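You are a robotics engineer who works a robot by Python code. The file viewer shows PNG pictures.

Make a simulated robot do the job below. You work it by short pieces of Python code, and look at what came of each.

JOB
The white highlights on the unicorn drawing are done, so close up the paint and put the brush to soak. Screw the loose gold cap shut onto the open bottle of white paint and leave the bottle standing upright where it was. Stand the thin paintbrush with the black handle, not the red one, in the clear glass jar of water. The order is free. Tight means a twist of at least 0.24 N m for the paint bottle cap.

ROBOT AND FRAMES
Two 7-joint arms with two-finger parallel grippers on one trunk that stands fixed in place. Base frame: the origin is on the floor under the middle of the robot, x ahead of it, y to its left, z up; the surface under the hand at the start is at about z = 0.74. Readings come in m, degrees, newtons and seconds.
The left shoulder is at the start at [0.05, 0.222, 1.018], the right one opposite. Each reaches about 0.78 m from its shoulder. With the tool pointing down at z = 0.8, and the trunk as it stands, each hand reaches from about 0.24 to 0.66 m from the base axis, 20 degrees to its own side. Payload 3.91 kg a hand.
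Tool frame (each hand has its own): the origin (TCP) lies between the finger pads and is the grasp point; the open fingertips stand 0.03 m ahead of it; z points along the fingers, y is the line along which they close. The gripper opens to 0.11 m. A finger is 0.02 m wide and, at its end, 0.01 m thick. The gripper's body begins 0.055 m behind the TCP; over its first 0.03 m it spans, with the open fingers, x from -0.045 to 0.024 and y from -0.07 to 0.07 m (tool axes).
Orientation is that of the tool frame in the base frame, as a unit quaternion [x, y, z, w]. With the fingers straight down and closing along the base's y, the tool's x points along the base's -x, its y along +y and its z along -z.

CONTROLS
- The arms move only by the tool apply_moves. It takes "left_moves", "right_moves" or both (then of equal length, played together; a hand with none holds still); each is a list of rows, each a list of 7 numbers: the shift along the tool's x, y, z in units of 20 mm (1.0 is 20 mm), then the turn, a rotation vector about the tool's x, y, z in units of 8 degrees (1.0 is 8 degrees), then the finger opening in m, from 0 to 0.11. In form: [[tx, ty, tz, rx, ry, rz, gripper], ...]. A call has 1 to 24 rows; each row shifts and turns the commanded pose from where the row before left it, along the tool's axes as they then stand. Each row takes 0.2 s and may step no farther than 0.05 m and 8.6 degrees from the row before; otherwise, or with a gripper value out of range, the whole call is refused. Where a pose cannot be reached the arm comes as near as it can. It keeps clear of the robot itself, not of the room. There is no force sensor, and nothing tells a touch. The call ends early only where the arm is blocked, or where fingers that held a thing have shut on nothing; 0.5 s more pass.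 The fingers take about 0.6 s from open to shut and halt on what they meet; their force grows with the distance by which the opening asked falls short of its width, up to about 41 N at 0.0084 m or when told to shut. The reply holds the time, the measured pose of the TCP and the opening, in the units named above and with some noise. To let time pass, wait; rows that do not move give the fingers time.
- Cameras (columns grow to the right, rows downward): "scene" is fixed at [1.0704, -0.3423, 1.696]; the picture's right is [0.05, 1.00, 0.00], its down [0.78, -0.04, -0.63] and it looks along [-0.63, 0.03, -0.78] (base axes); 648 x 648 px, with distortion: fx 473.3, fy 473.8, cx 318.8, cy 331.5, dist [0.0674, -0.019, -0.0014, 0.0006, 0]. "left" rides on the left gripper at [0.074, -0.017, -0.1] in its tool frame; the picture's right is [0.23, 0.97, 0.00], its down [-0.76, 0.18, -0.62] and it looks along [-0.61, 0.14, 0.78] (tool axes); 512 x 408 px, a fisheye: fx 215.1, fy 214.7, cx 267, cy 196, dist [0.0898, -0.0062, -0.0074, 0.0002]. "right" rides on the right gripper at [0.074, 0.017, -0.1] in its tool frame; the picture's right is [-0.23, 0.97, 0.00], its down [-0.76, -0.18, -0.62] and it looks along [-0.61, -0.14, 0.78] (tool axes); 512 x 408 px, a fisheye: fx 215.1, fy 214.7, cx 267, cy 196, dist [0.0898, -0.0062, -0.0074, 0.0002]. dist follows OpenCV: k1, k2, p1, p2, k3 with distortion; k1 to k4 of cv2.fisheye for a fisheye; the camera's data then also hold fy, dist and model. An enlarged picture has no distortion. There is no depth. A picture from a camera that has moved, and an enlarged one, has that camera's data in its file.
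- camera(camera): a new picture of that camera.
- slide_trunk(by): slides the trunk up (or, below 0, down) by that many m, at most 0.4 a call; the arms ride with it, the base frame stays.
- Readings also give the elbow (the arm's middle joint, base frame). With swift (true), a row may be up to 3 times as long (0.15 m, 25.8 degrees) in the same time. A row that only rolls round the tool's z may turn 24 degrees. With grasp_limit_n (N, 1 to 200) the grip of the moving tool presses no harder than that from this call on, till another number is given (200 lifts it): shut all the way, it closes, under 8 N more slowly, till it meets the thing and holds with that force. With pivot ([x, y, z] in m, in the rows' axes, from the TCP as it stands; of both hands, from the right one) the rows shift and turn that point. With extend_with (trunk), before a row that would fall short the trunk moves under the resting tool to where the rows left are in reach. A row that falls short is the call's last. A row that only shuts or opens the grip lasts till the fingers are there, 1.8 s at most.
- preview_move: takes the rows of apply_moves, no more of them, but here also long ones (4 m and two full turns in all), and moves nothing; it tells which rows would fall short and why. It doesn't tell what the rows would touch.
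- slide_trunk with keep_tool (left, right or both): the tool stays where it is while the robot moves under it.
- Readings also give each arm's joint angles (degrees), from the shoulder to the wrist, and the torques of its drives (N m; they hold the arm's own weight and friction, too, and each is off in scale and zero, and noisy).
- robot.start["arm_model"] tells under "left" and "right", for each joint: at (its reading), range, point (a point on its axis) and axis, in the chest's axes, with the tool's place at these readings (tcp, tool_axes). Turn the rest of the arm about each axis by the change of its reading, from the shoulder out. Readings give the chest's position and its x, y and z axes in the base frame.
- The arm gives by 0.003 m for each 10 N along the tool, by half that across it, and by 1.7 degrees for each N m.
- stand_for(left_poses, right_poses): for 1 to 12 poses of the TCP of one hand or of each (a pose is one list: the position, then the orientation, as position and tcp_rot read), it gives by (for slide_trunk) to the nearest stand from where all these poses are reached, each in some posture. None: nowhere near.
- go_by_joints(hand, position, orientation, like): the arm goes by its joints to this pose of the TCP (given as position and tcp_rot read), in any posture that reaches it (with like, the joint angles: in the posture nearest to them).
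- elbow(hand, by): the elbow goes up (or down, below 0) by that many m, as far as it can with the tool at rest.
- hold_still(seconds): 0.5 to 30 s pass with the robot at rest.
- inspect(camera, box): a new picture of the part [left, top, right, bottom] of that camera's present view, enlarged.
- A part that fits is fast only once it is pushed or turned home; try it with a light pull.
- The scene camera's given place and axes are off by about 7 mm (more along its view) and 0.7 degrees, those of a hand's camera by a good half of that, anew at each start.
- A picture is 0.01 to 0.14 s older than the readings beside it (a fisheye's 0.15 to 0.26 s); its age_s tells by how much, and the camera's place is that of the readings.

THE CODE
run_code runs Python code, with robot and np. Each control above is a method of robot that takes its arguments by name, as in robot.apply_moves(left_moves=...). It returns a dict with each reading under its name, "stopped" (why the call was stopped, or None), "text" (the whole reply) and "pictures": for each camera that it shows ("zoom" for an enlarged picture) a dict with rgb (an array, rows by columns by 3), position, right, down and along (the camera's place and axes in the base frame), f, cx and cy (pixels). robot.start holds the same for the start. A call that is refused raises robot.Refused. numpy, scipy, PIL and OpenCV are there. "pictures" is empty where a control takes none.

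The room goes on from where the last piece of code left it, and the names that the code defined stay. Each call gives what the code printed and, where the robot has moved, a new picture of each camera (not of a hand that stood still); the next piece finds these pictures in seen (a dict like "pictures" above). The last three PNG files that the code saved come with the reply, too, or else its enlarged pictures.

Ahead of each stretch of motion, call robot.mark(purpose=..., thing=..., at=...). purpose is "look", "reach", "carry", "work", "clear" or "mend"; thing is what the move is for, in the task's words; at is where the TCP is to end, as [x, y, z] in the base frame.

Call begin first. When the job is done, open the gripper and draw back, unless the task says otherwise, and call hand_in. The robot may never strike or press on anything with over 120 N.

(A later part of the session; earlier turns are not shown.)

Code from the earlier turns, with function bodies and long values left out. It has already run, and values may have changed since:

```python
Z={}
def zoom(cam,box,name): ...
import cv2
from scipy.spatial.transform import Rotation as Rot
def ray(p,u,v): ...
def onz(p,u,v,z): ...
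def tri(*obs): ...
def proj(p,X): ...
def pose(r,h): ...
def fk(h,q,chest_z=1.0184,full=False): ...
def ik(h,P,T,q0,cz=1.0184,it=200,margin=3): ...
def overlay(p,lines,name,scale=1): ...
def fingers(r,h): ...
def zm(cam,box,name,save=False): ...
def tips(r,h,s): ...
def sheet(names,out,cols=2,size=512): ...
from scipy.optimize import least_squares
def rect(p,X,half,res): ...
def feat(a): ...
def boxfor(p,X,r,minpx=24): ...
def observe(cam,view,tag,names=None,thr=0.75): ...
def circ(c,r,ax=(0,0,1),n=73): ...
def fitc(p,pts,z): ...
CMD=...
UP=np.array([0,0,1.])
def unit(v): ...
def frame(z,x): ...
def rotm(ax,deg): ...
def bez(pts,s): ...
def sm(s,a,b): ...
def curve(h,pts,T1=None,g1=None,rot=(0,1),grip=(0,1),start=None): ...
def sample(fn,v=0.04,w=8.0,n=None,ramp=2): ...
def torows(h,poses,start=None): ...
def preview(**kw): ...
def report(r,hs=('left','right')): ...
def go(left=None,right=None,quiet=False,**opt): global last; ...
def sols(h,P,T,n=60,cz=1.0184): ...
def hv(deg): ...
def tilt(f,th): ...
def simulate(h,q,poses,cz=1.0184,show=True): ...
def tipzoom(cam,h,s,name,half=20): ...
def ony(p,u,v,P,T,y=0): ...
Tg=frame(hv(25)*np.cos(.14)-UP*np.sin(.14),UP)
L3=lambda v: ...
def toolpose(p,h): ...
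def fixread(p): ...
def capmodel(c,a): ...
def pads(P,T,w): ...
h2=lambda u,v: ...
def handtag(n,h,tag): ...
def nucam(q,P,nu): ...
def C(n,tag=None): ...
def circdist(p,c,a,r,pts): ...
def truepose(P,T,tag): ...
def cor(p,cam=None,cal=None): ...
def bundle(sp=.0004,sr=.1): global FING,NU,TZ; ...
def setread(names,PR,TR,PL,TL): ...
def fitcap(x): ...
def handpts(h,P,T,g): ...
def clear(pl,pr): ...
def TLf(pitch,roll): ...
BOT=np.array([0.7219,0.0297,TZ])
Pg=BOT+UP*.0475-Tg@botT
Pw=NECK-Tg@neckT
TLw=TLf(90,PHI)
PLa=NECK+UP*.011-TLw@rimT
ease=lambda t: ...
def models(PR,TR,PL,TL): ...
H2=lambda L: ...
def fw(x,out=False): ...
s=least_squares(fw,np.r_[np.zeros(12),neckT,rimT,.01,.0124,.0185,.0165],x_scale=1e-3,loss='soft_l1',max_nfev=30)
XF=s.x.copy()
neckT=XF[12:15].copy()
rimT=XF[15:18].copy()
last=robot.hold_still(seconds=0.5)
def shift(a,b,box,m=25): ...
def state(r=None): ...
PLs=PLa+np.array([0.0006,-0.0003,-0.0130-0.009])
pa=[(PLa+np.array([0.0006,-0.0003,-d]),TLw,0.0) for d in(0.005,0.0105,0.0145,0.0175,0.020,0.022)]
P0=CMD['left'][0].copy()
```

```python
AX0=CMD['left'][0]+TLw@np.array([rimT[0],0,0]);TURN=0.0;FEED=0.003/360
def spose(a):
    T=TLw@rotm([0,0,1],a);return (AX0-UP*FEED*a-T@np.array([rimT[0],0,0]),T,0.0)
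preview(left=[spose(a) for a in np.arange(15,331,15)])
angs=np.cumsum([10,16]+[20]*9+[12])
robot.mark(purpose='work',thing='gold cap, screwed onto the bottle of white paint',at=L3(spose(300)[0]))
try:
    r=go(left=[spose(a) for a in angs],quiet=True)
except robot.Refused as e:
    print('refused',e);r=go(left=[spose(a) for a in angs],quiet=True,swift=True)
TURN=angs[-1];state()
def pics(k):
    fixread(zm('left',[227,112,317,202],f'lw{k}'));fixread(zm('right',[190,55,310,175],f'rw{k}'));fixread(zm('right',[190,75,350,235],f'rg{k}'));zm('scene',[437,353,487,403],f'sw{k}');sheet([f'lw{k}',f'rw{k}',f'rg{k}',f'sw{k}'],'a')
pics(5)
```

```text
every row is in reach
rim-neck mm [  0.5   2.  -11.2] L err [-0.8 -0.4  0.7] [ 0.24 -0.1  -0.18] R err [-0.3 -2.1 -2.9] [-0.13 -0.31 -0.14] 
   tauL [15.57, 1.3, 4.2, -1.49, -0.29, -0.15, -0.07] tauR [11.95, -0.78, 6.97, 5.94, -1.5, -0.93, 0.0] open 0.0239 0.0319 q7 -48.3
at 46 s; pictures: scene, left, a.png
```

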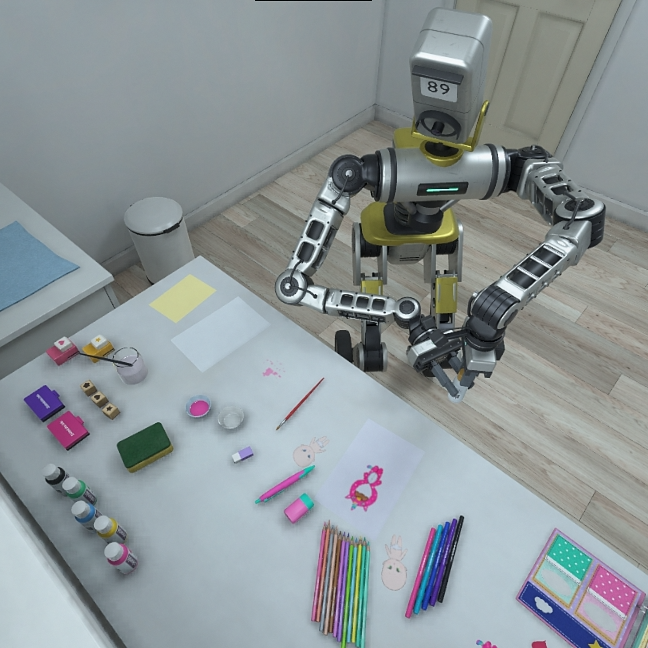

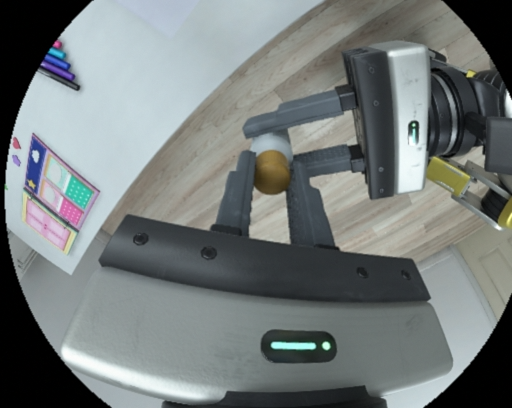

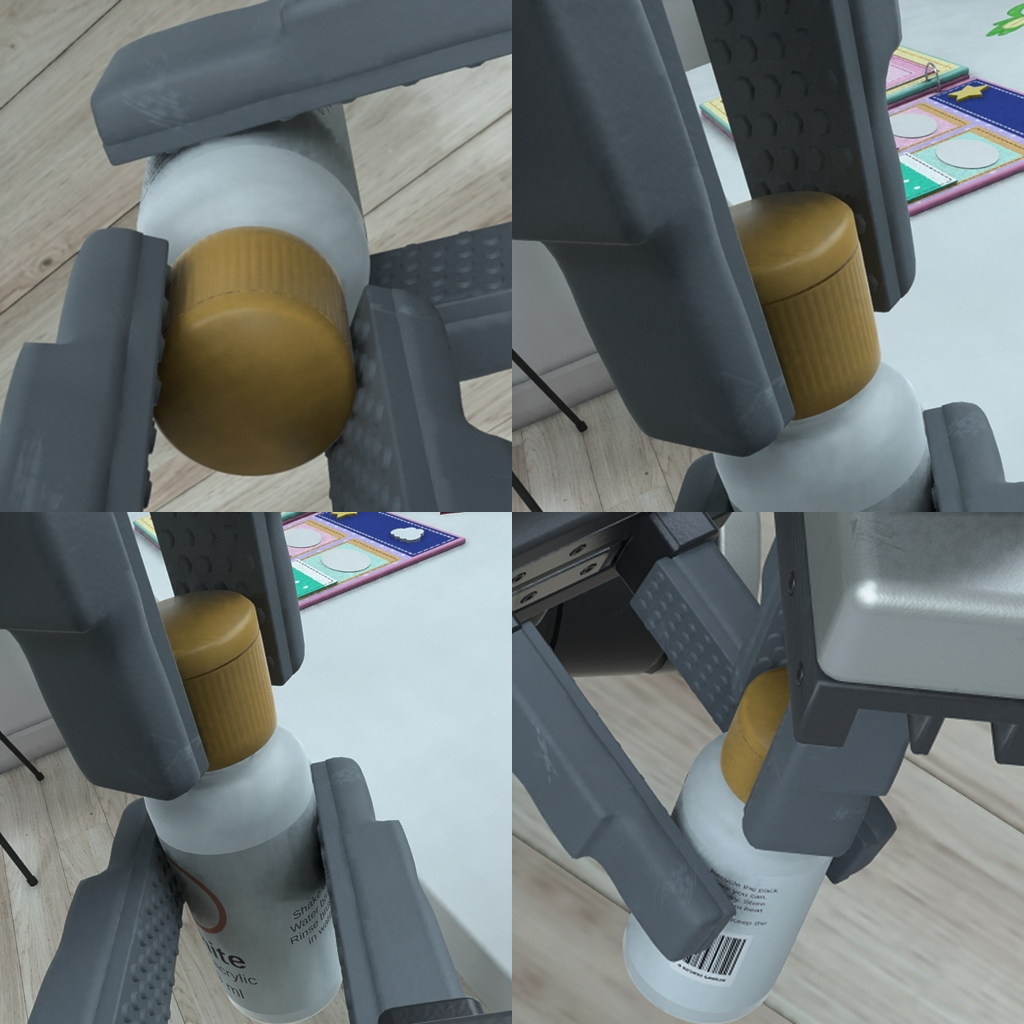

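```python
r=go(right=[(CMD['right'][0],CMD['right'][1],0.0)],quiet=True,grasp_limit_n=30);state()
AX0=AX0-UP*(FEED-0.001/360)*TURN;FEED=0.001/360
def turn(steps,**o):
    global TURN
    angs=TURN+np.cumsum(steps);r=go(left=[spose(a) for a in angs],quiet=True,**o);TURN=angs[-1];print('TURN',TURN,end=' ');state();return r
for steps in([16,20,16],[10,10],[10,10],[10,10]):
    r=turn(steps)
    if r['stopped'] or r['left_joint torques'][6]<-0.17: break
pics(6);print([l for l in last['text'].split('\n') if 'allow' in l])
```

```text
rim-neck mm [  0.5   2.  -11.2] L err [-0.5 -0.2  0.8] [ 0.07 -0.09 -0.18] R err [-0.1 -1.9 -2.7] [ 0.07 -0.48 -0.11] 
   tauL [15.17, 0.44, 3.91, -1.98, -0.21, -0.07, -0.04] tauR [11.87, -0.19, 6.92, 6.1, -1.33, -0.75, 0.04] open 0.0239 0.0317 q7 -48.5
TURN 270 rim-neck mm [ -0.1   1.8 -12.1] L err [-1.4 -0.6  0.3] [ 0.03 -0.11 -0.02] R err [-0.2 -1.9 -2.5] [-0.12 -0.12 -0.01] 
   tauL [15.74, 0.72, 3.7, -1.75, -0.33, 0.23, -0.06] tauR [11.32, 0.24, 6.9, 5.26, -1.29, -0.67, 0.01] open 0.0239 0.0316 q7 -100.3
TURN 290 rim-neck mm [ -0.3  -1.  -13. ] L err [-1.2 -0.8  0.4] [-0.01  0.11 -0.26] R err [ 0.1  0.7 -1.6] [-0.02 -0.03  0.04] 
   tauL [15.75, 1.05, 4.56, -1.8, -0.3, 0.25, -0.02] tauR [10.95, 0.15, 6.44, 5.09, -1.08, -0.56, -0.04] open 0.0239 0.0316 q7 -120.2
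TURN 310 rim-neck mm [  0.9  -1.3 -12.2] L err [ 0.1 -1.   1.2] [0.01 0.11 0.06] R err [ 0.1  0.7 -1.6] [-0.02 -0.19  0.08] 
   tauL [16.13, 0.68, 4.19, -1.46, -0.36, 0.27, -0.02] tauR [10.88, 0.14, 6.47, 4.88, -1.06, -0.55, -0.06] open 0.0239 0.0316 q7 -140.5
TURN 330 rim-neck mm [  0.8  -0.2 -12.7] L err [0.2 0.2 0.3] [0.28 0.16 0.05] R err [ 0.1  0.7 -2. ] [-0.11 -0.4  -0.12] 
   tauL [15.79, 0.34, 4.37, -1.26, -0.27, 0.12, -0.11] tauR [11.75, 0.44, 6.34, 5.22, -1.09, -0.68, 0.06] open 0.0239 0.0316 q7 -160.4
["left joints allow a turn about the tool's z of: [10.0, -340.0]"]
at 50 s; pictures: scene, left, a.png
```

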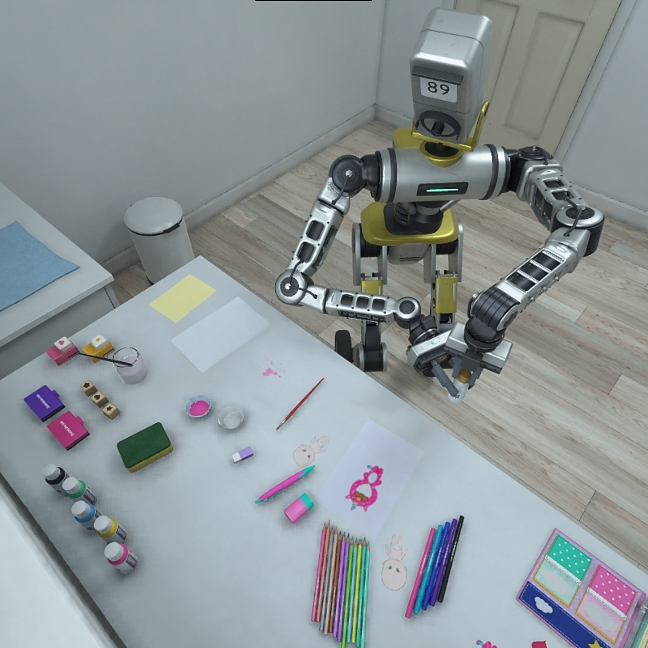

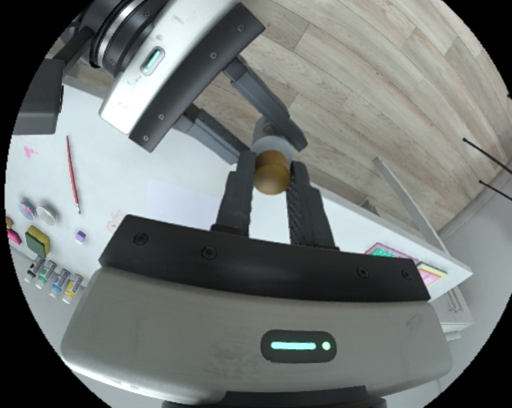

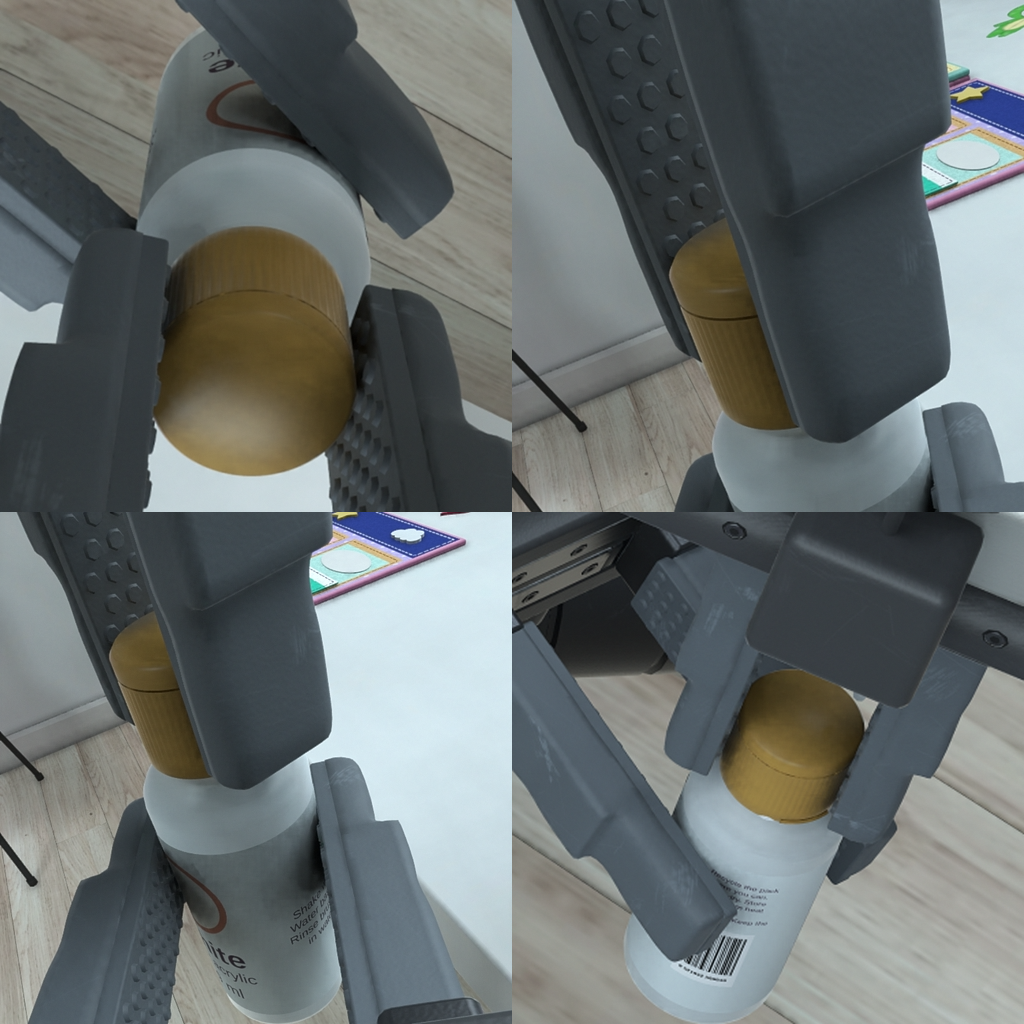

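```python
r=preview(left=[spose(TURN+4),spose(TURN+8)])
if 'fall short' not in r['text']: r=turn([4,4])
```

```text
every row is in reach
TURN 338 rim-neck mm [  0.6  -0.2 -12.8] L err [-0.2  0.1  0.4] [ 0.19  0.18 -0.01] R err [-0.   0.7 -1.9] [-0.2  -0.3  -0.05] 
   tauL [15.98, 0.87, 4.39, -1.57, -0.13, 0.06, -0.01] tauR [11.92, 0.29, 6.43, 5.55, -1.05, -0.5, 0.03] open 0.0239 0.0316 q7 -168.0
at 51 s; pictures: scene, left
```

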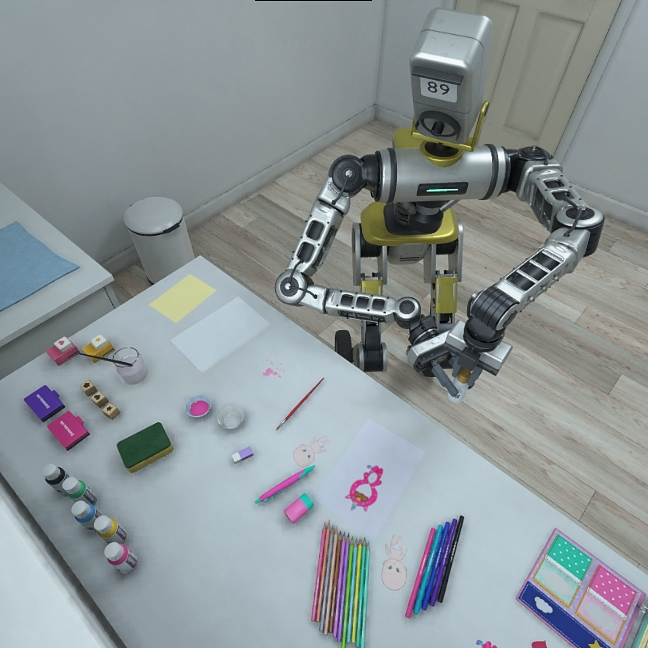

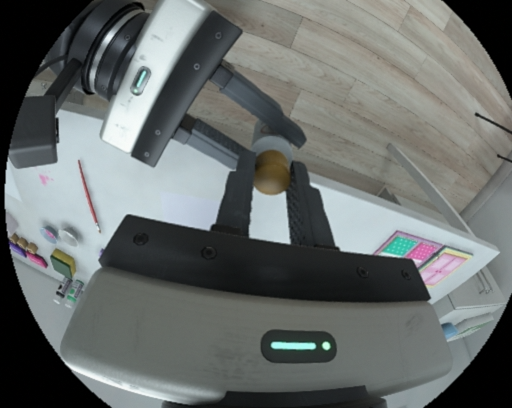

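```python
robot.mark(purpose='work',thing='gold cap, gripped anew to turn it further',at=L3(CMD['left'][0]))
P,T,_=CMD['left']
r=go(left=[(P,T,0.038)],quiet=True,grasp_limit_n=200);state()
AXn=AX0-UP*FEED*TURN+UP*0.0014
steps=[12,20,23,23,23,23,22,20,12];angs=TURN-np.cumsum(steps)
FEED=0;AX0=AXn
r=go(left=[(spose(a)[0],spose(a)[1],0.038) for a in angs],quiet=True);TURN=angs[-1];state()
pics(7)
```

```text
rim-neck mm [ -0.9  -1.4 -16.1] L err [-1.3 -0.9 -0.8] [0.15 0.07 0.13] R err [0.6 0.7 0.2] [ 0.05 -0.24 -0.17] 
   tauL [17.62, 1.32, 4.92, -1.13, -0.15, -0.02, 0.01] tauR [9.85, 1.06, 5.39, 4.41, -0.7, -0.43, 0.05] open 0.0379 0.0316 q7 -168.1
rim-neck mm [  1.9  -1.2 -12.4] L err [ 0.2 -0.9  0.4] [-0.15 -0.07  0.2 ] R err [-0.8  0.5 -0.9] [-0.03 -0.22 -0.08] 
   tauL [17.42, 1.34, 5.0, -2.21, -0.14, 0.05, 0.04] tauR [10.3, 0.49, 5.3, 4.57, -0.72, -0.42, 0.05] open 0.0379 0.0316 q7 7.8
at 54 s; pictures: scene, left, a.png
```

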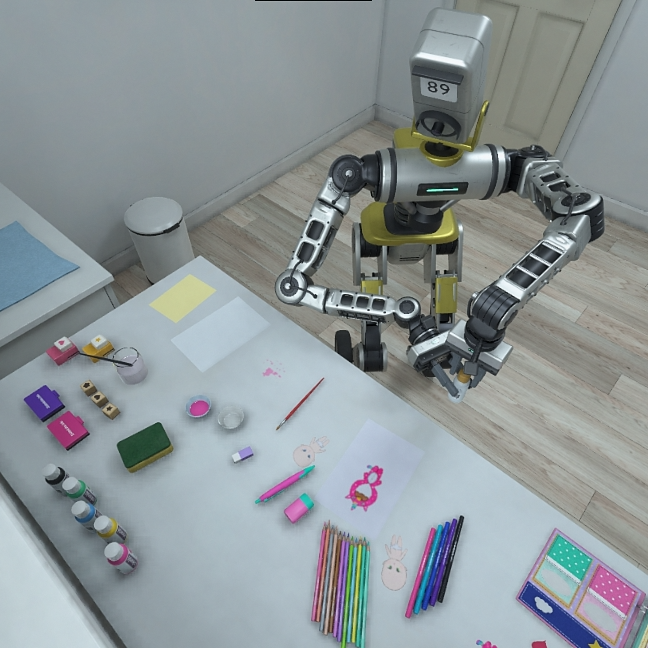

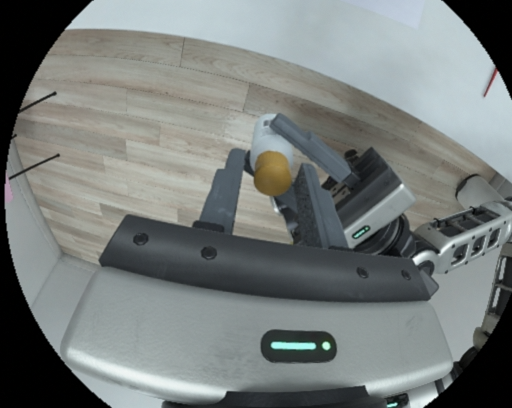

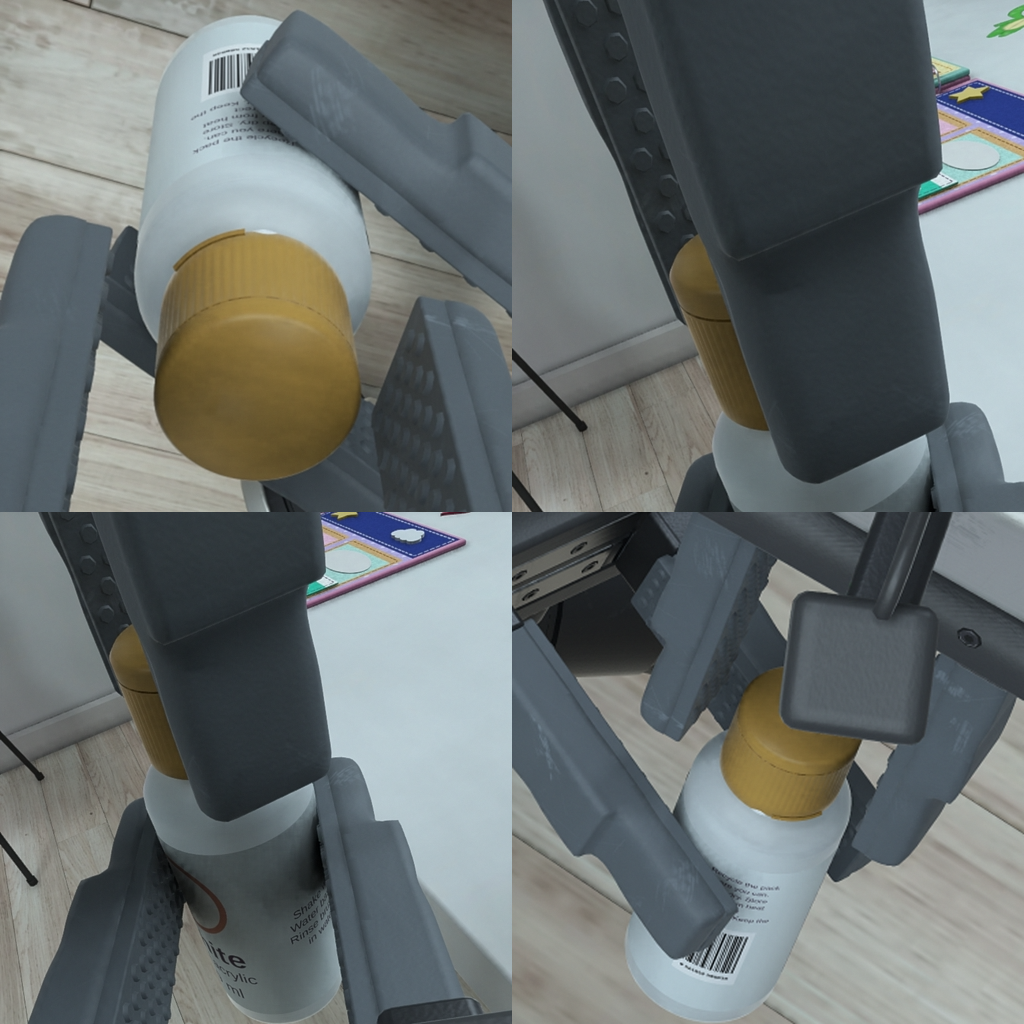

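```python
r=go(left=[spose(TURN)],quiet=True,grasp_limit_n=24);state()
FEED=0.003/360;AX0=AX0+UP*FEED*TURN
fixread(zm('left',[227,112,317,202],'lw8'))
robot.mark(purpose='work',thing='gold cap, screwed tight onto the bottle of white paint',at=L3(spose(TURN+60)[0]))
for k in range(7):
    r=turn([10,10])
    if r['stopped'] or r['left_joint torques'][6]<-0.14: break
pics(9)
```

```text
rim-neck mm [  1.7  -1.4 -12.3] L err [ 0.2 -1.   0.5] [-0.3  -0.13  0.05] R err [-0.7  0.5 -0.9] [ 0.05 -0.24 -0.17] 
   tauL [17.1, 0.99, 4.72, -2.52, -0.07, 0.05, 0.01] tauR [10.15, 0.78, 5.68, 4.69, -0.76, -0.39, 0.06] open 0.0239 0.0316 q7 7.9
TURN 180 rim-neck mm [  1.6  -1.5 -12.4] L err [ 0.1 -0.8  0.5] [-0.2   0.12  0.01] R err [-0.8  0.8 -0.9] [-0.11 -0.4  -0.12] 
   tauL [17.13, 1.87, 4.84, -2.23, -0.29, 0.28, -0.07] tauR [10.4, 0.63, 5.39, 4.1, -0.74, -0.28, 0.06] open 0.0239 0.0316 q7 -11.6
TURN 200 rim-neck mm [  1.5  -1.5 -12.6] L err [ 0.1 -1.   0.7] [-0.18  0.31  0.13] R err [-0.6  0.6 -0.8] [-0.03 -0.22 -0.08] 
   tauL [17.25, 1.76, 4.72, -2.35, -0.32, 0.25, -0.04] tauR [10.03, 1.08, 5.3, 4.22, -0.74, -0.31, 0.01] open 0.0239 0.0316 q7 -31.4
TURN 220 rim-neck mm [  1.2  -1.5 -12.8] L err [-0.1 -0.9  0.5] [-0.13  0.34  0.34] R err [-0.6  0.8 -0.9] [-0.2  -0.3  -0.05] 
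   tauL [17.49, 2.32, 4.61, -1.99, -0.41, 0.22, -0.04] tauR [10.45, 0.88, 5.26, 4.11, -0.66, -0.12, 0.0] open 0.0239 0.0316 q7 -51.2
TURN 240 rim-neck mm [  1.4  -0.5 -13.4] L err [ 0.1 -0.   0.1] [-0.07  0.36  0.  ] R err [-0.6  0.8 -0.9] [-0.03 -0.26  0.09] 
   tauL [17.09, 1.57, 4.25, -2.25, -0.56, 0.45, -0.05] tauR [9.66, 0.76, 5.96, 4.06, -0.91, -0.3, -0.01] open 0.0239 0.0316 q7 -71.2
TURN 260 rim-neck mm [  1.3  -0.4 -13.5] L err [-0.  0. -0.] [ 0.14  0.29 -0.07] R err [-0.6  0.6 -1. ] [-0.1  -0.36  0.04] 
   tauL [17.72, 1.96, 4.31, -2.14, -0.53, 0.03, 0.02] tauR [10.72, 1.32, 5.5, 5.16, -0.78, -0.28, -0.02] open 0.0239 0.0316 q7 -90.8
TURN 280 rim-neck mm [ -0.7   0.1 -13.7] L err [-0.8 -0.7  0.6] [0.06 0.36 0.28] R err [ 0.5 -0.4 -0.4] [-0.17 -0.35  0.12] 
   tauL [17.74, 1.44, 4.03, -2.36, -0.7, -0.06, -0.02] tauR [9.72, 0.61, 5.46, 5.26, -1.01, -0.74, -0.06] open 0.0239 0.0316 q7 -110.9
TURN 300 rim-neck mm [ -0.6   0.3 -13.8] L err [-1.1 -0.3  0.8] [0.23 0.23 0.06] R err [ 0.2 -0.2 -0.3] [-0.35 -0.27  0.12] 
   tauL [17.4, 1.17, 4.15, -2.22, -0.58, -0.14, 0.0] tauR [10.34, 0.5, 5.39, 5.52, -0.8, -0.59, -0.07] open 0.0239 0.0316 q7 -130.5
at 60 s; pictures: scene, left, a.png
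```

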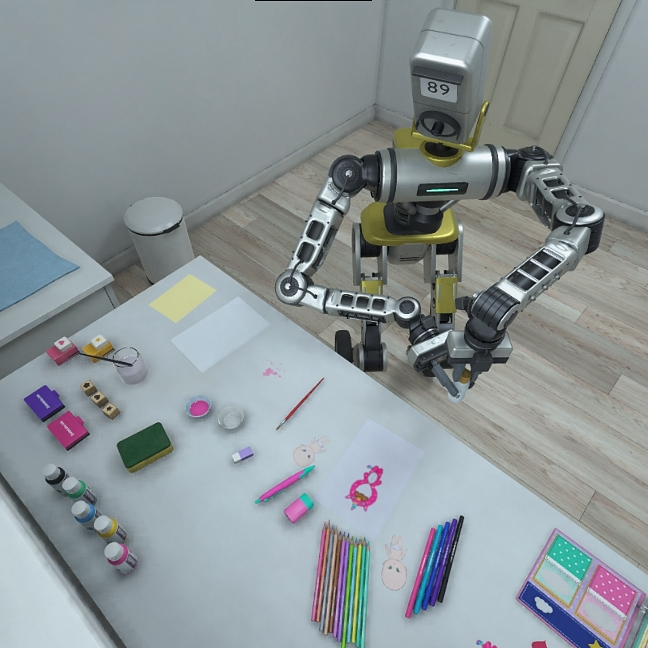

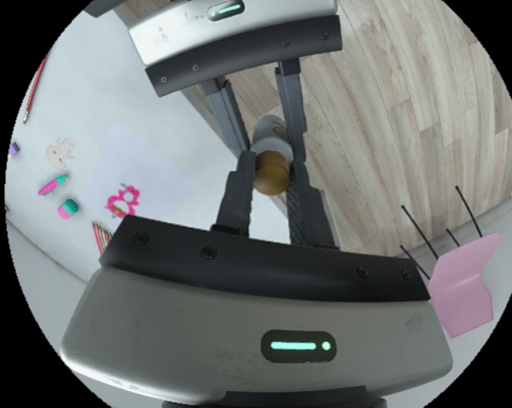

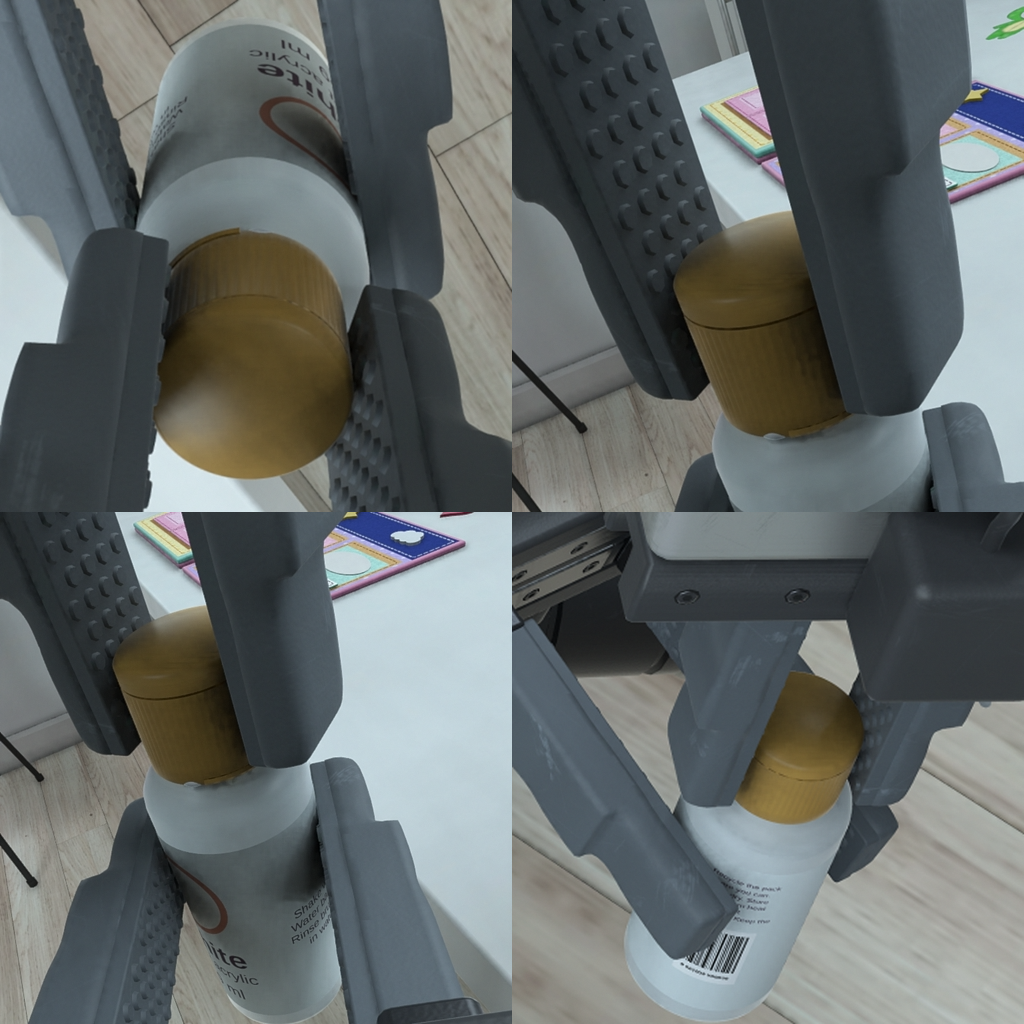

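```python
for steps in([10,10],[9,9]):
    r=turn(steps)
    if r['stopped'] or r['left_joint torques'][6]<-0.14: break
pics(10)
```

```text
TURN 320 rim-neck mm [ -0.2  -0.1 -14.4] L err [-1.1 -0.6  0.5] [0.36 0.05 0.26] R err [-0.  -0.2 -0.2] [-0.19 -0.1   0.07] 
   tauL [17.98, 0.61, 4.61, -2.19, -0.53, -0.18, -0.05] tauR [10.55, 0.49, 5.28, 5.47, -0.65, -0.57, -0.04] open 0.0239 0.0316 q7 -150.2
TURN 338 rim-neck mm [ -0.1  -0.  -14.6] L err [-1.  -0.8  0.3] [ 0.32 -0.12 -0.23] R err [ 0.1 -0.5 -0.3] [-0.36 -0.14 -0.08] 
   tauL [16.85, 1.09, 5.03, -1.62, -0.56, -0.26, -0.09] tauR [10.13, -0.47, 5.43, 5.7, -0.85, -0.67, -0.01] open 0.0239 0.0316 q7 -167.6
at 62 s; pictures: scene, left, a.png
```

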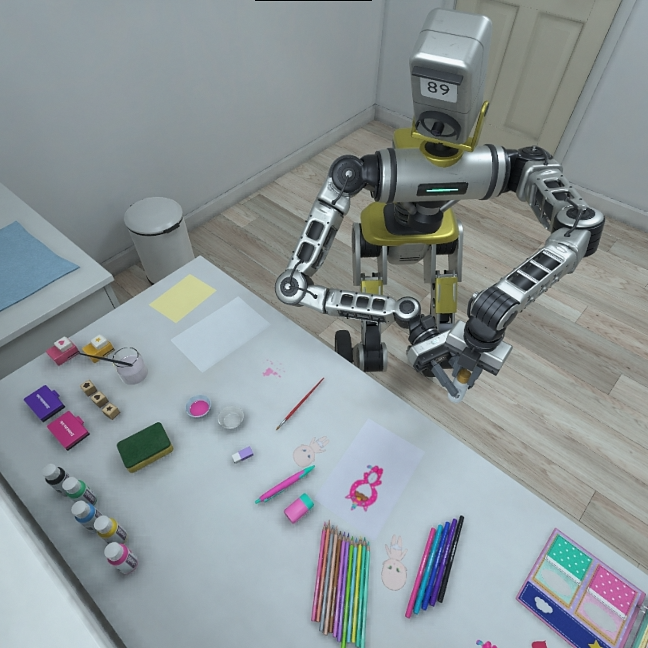

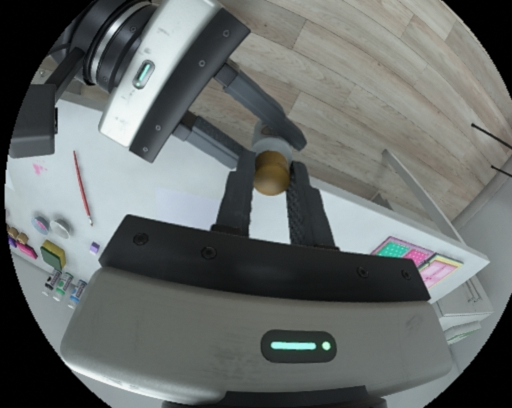

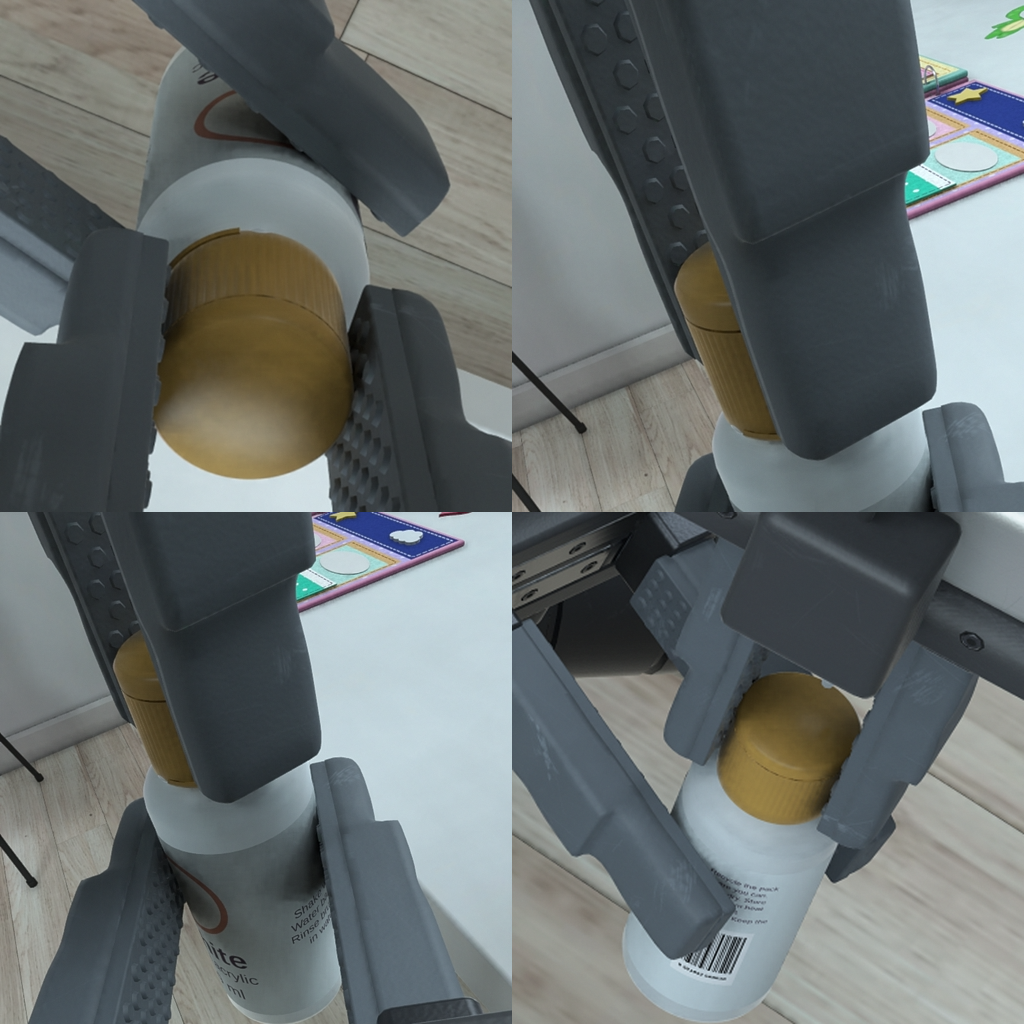

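```python
robot.mark(purpose='work',thing='gold cap, gripped anew to turn it further',at=L3(CMD['left'][0]))
P,T,_=CMD['left']
AX0=AX0-UP*FEED*TURN+UP*0.0008;FEED=0;rimT[0]=0.0
steps=[12,20,23,23,23,23,22,20,12];angs=TURN-np.cumsum(steps)
r=go(left=[(P,T,0.036)]+[(spose(a)[0],spose(a)[1],0.036) for a in angs],quiet=True,grasp_limit_n=200);TURN=angs[-1];state()
r=go(left=[spose(TURN)],quiet=True,grasp_limit_n=24);state()
FEED=0.003/360;AX0=AX0+UP*FEED*TURN
fixread(zm('left',[227,112,317,202],'lw11',True))
robot.mark(purpose='work',thing='gold cap, screwed tight onto the bottle of white paint',at=L3(spose(TURN+40)[0]))
for k in range(4):
    r=turn([9,9])
    if r['stopped'] or r['left_joint torques'][6]<-0.14: break
pics(12)
```

```text
rim-neck mm [  0.7  -0.2 -13.8] L err [-0.2 -1.   0.2] [ 0.21 -0.08 -0.06] R err [ 0.1 -0.6 -0.4] [ 0.05 -0.24 -0.17] 
   tauL [16.83, 1.05, 4.5, -2.52, -0.18, -0.03, -0.07] tauR [10.18, 0.74, 5.5, 4.46, -0.71, -0.46, 0.08] open 0.0357 0.0316 q7 8.3
rim-neck mm [  1.5   0.5 -15.3] L err [ 0.8 -0.1 -1.5] [ 0.11 -0.04 -0.06] R err [ 0.3 -0.4 -0.6] [-0.11 -0.24 -0.15] 
   tauL [17.12, 1.33, 5.01, -2.33, -0.12, 0.07, 0.02] tauR [10.08, 1.15, 5.65, 4.72, -0.72, -0.42, 0.08] open 0.0242 0.0316 q7 8.2
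TURN 178 rim-neck mm [  2.9  -0.8 -14.8] L err [ 1.  -0.4 -1.4] [ 0.06  0.1  -0.51] R err [-0.6  0.6 -1.3] [-0.29  0.16 -0.23] 
   tauL [17.9, 1.16, 4.37, -2.24, -0.33, 0.32, -0.43] tauR [9.7, 1.21, 5.57, 4.77, -0.77, -0.68, -0.02] open 0.0242 0.0316 q7 -9.2
at 66 s; pictures: scene, left, lw11.png, a.png
```

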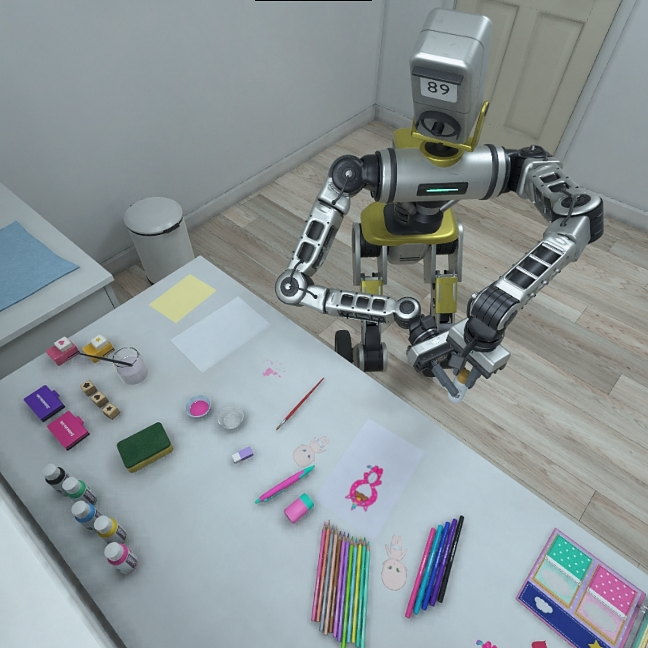

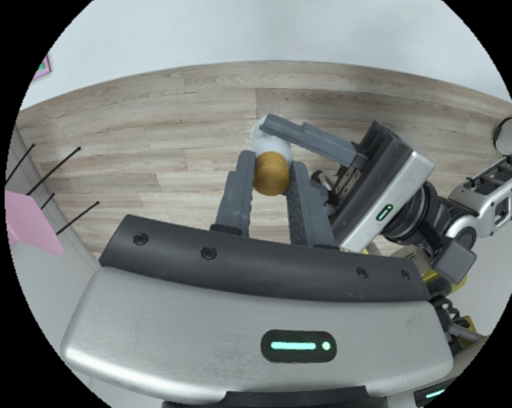

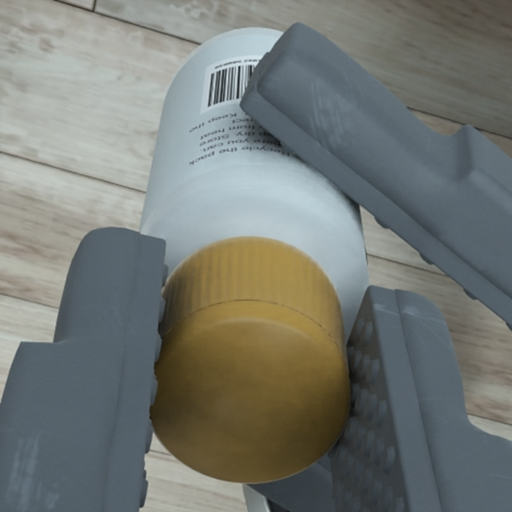

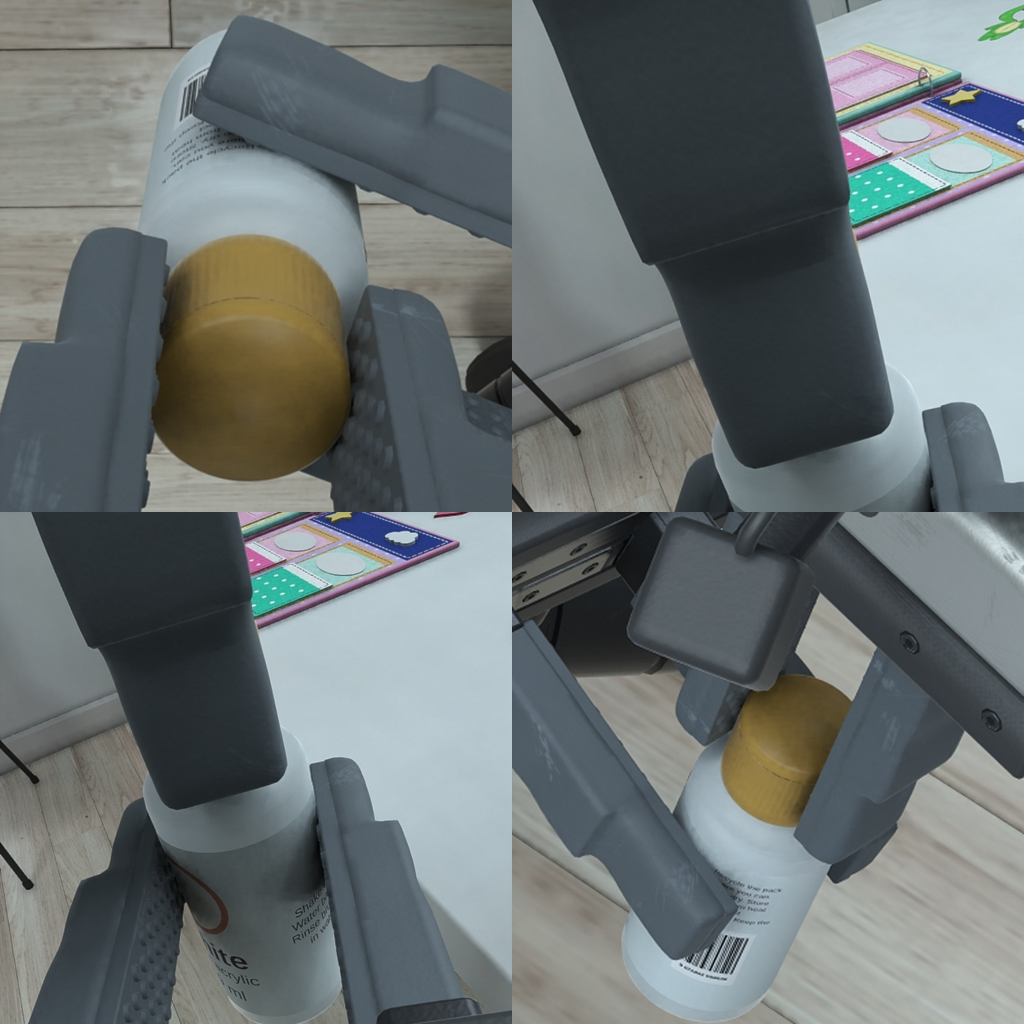

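```python
last=robot.hold_still(seconds=0.5);state()
fixread(zm('left',[237,135,307,205],'lw13'));fixread(zm('right',[190,55,310,175],'rw13'));zm('scene',[450,362,480,392],'sw13',True)
print('background shift in right cam, unloaded -> loaded',shift('rw7','rw13',(26,380,100,450)),'px; deg per px',np.degrees(1/Z['rw13']['f']))
pl,tl=toolpose(Z['lw12'],'left')
def fc(x):
    rim=pl+tl@x;a=tl[:,2]
    return np.array(circdist(C('lw12'),rim,a,XF[19],[(250,235),(200,250),(175,275),(300,248),(330,277)])+circdist(C('lw12'),rim-a*XF[20],a,XF[19],[(250,480),(200,468),(300,470),(165,436)]))*1e3
s=least_squares(fc,[0,0,.0315],x_scale=1e-3);print(s.x,s.fun.round(2))
pl,tl=toolpose(Z['lw13'],'left')
overlay(C('lw13'),[circ(pl+tl@s.x,XF[19],tl[:,2]),circ(pl+tl@s.x-tl[:,2]*XF[20],XF[19],tl[:,2])]+pads(pl,tl,last['left_opening']),'o1',2)
sheet(['rw4','rw13'],'a')
```

```text
rim-neck mm [  2.8  -0.8 -14.8] L err [ 0.9 -0.5 -1.4] [ 0.06  0.1  -0.51] R err [-0.7  0.6 -1.3] [-0.37  0.17 -0.15] 
   tauL [17.73, 1.06, 4.31, -2.1, -0.33, 0.23, -0.35] tauR [10.17, 1.26, 5.15, 4.46, -0.68, -0.54, -0.06] open 0.0242 0.0316 q7 -9.2
background shift in right cam, unloaded -> loaded (0, 6, 0.99) px; deg per px 0.07461359488616008
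[-0.0018  0.0007  0.0348] [ 0.15  0.06 -0.13 -0.   -0.14  0.04  0.05  0.03 -0.07]
at 67 s; pictures: scene, sw13.png, o1.png, a.png
```

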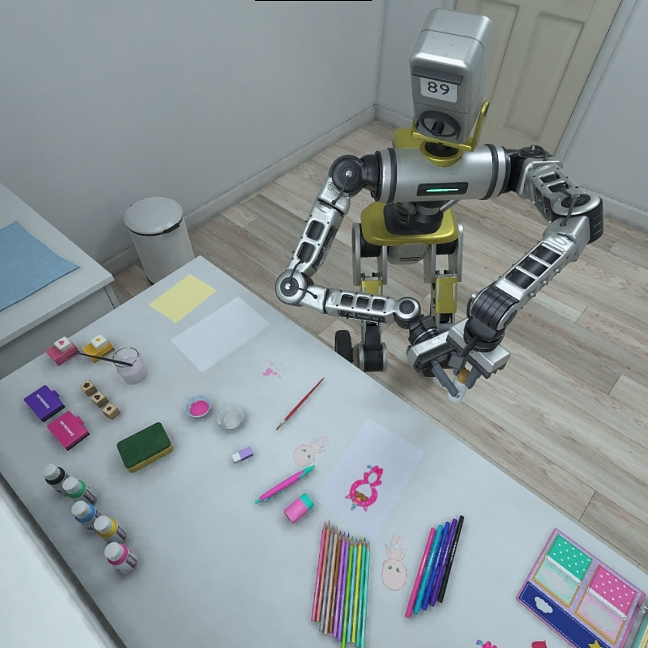

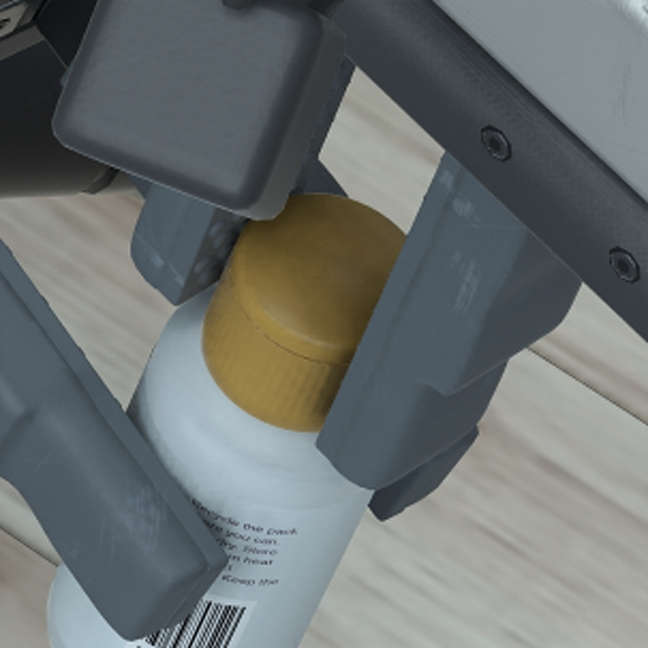

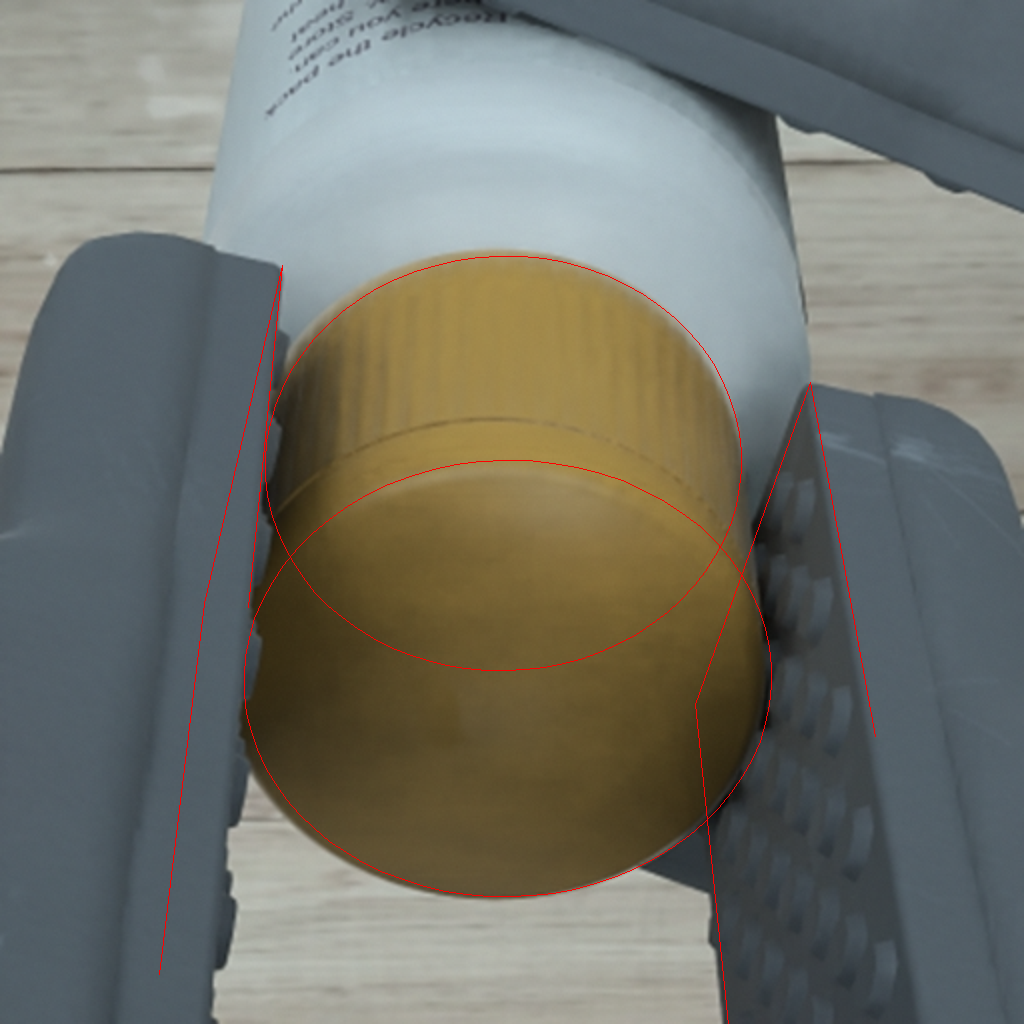

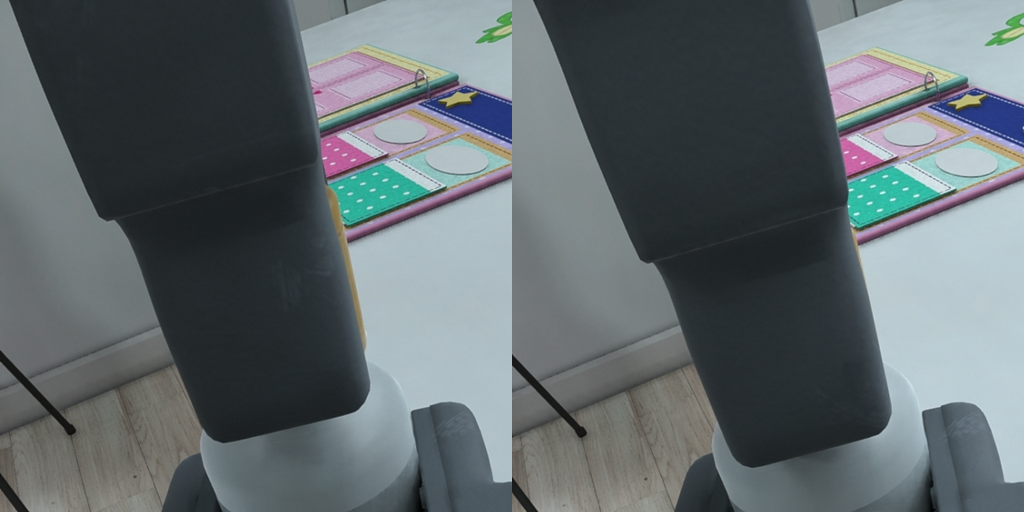

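```python
P,T,_=CMD['left']
Lopen=(P,T,0.06);PLend=np.array([0.43,0.11,1.02])
Pput=Pg-UP*0.0005
pR_=sample(curve('right',[Pw+[.06,.012,0],Pput+UP*.045,Pput+UP*.004],Tg),v=0.035)+[(Pput+UP*.0012,Tg,0.0),(Pput,Tg,0.0)]
pR_=[(CMD['right'][0],Tg,0.0)]*3+pR_
pL_=sample(curve('left',[P+UP*.12,PLend],T,0.06,start=Lopen),v=0.035)
pL_+=[pL_[-1]]*(len(pR_)-len(pL_))
print([clear(a,b) for a,b in zip(pL_,pR_)],[round(float(a[0][2]-P[2]),3) for a in pL_[:5]])
r=preview(left=pL_,right=pR_)
if 'fall short' not in r['text']:
    robot.mark(purpose='clear',thing='gold cap',at=L3(PLend))
    r=go(left=[Lopen],quiet=True,grasp_limit_n=200);state()
    robot.mark(purpose='carry',thing='bottle of white paint, back to where it stood',at=L3(Pput))
    r=go(left=pL_,right=pR_)
    fixread(zm('right',[190,75,350,235],'rg14'));zm('scene',[478,448,530,500],'sg14')
    Ls=[circ(BOT+UP*.0015,.0165),circ(BOT+UP*.047,.0165)]
    overlay(C('rg14'),Ls,'o1',2);overlay(C('sg14'),Ls,'o2',1)
```

```text
[0.025, 0.042, 0.047, 0.051, 0.068, 0.104, 0.141, 0.164, 0.187, 0.199, 0.207, 0.208, 0.209] [0.011, 0.033, 0.065, 0.091, 0.111]
every row is in reach
rim-neck mm [  3.3  -0.3 -14.3] L err [ 1.   0.1 -1.4] [ 0.06  0.1  -0.16] R err [-1.1  0.4 -1.7] [ 0.36 -0.04 -0.4 ] 
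   tauL [17.18, 0.83, 4.99, -2.54, -0.12, 0.13, -0.07] tauR [10.62, 0.94, 5.45, 4.6, -0.74, -0.43, 0.06] open 0.0601 0.0316 q7 -9.7
t 70.2 rows 13 chest [-0.0006, 0.0003, 1.0181]
left [0.4301 0.1097 1.0185] err mm [ 0.1 -0.3 -1.5] deg [-0.04  0.16 -0.16] open 0.0601 
  q [127.2, 28.6, -104.4, 90.7, -57.8, 94.2, -0.7] tau [13.57, -0.84, 5.63, -2.76, -0.04, 0.02, -0.05]
right [0.7082 0.0228 0.79  ] err mm [ 0.7 -0.2  0.1] deg [-0.22 -0.02 -0.28] open 0.0316 
  q [54.6, 2.0, -57.3, 47.3, 150.1, 12.1, 75.3] tau [13.7, -1.76, 3.4, 4.49, -0.15, -0.37, 0.11]
at 70 s; pictures: scene, right, left, o1.png, o2.png
```

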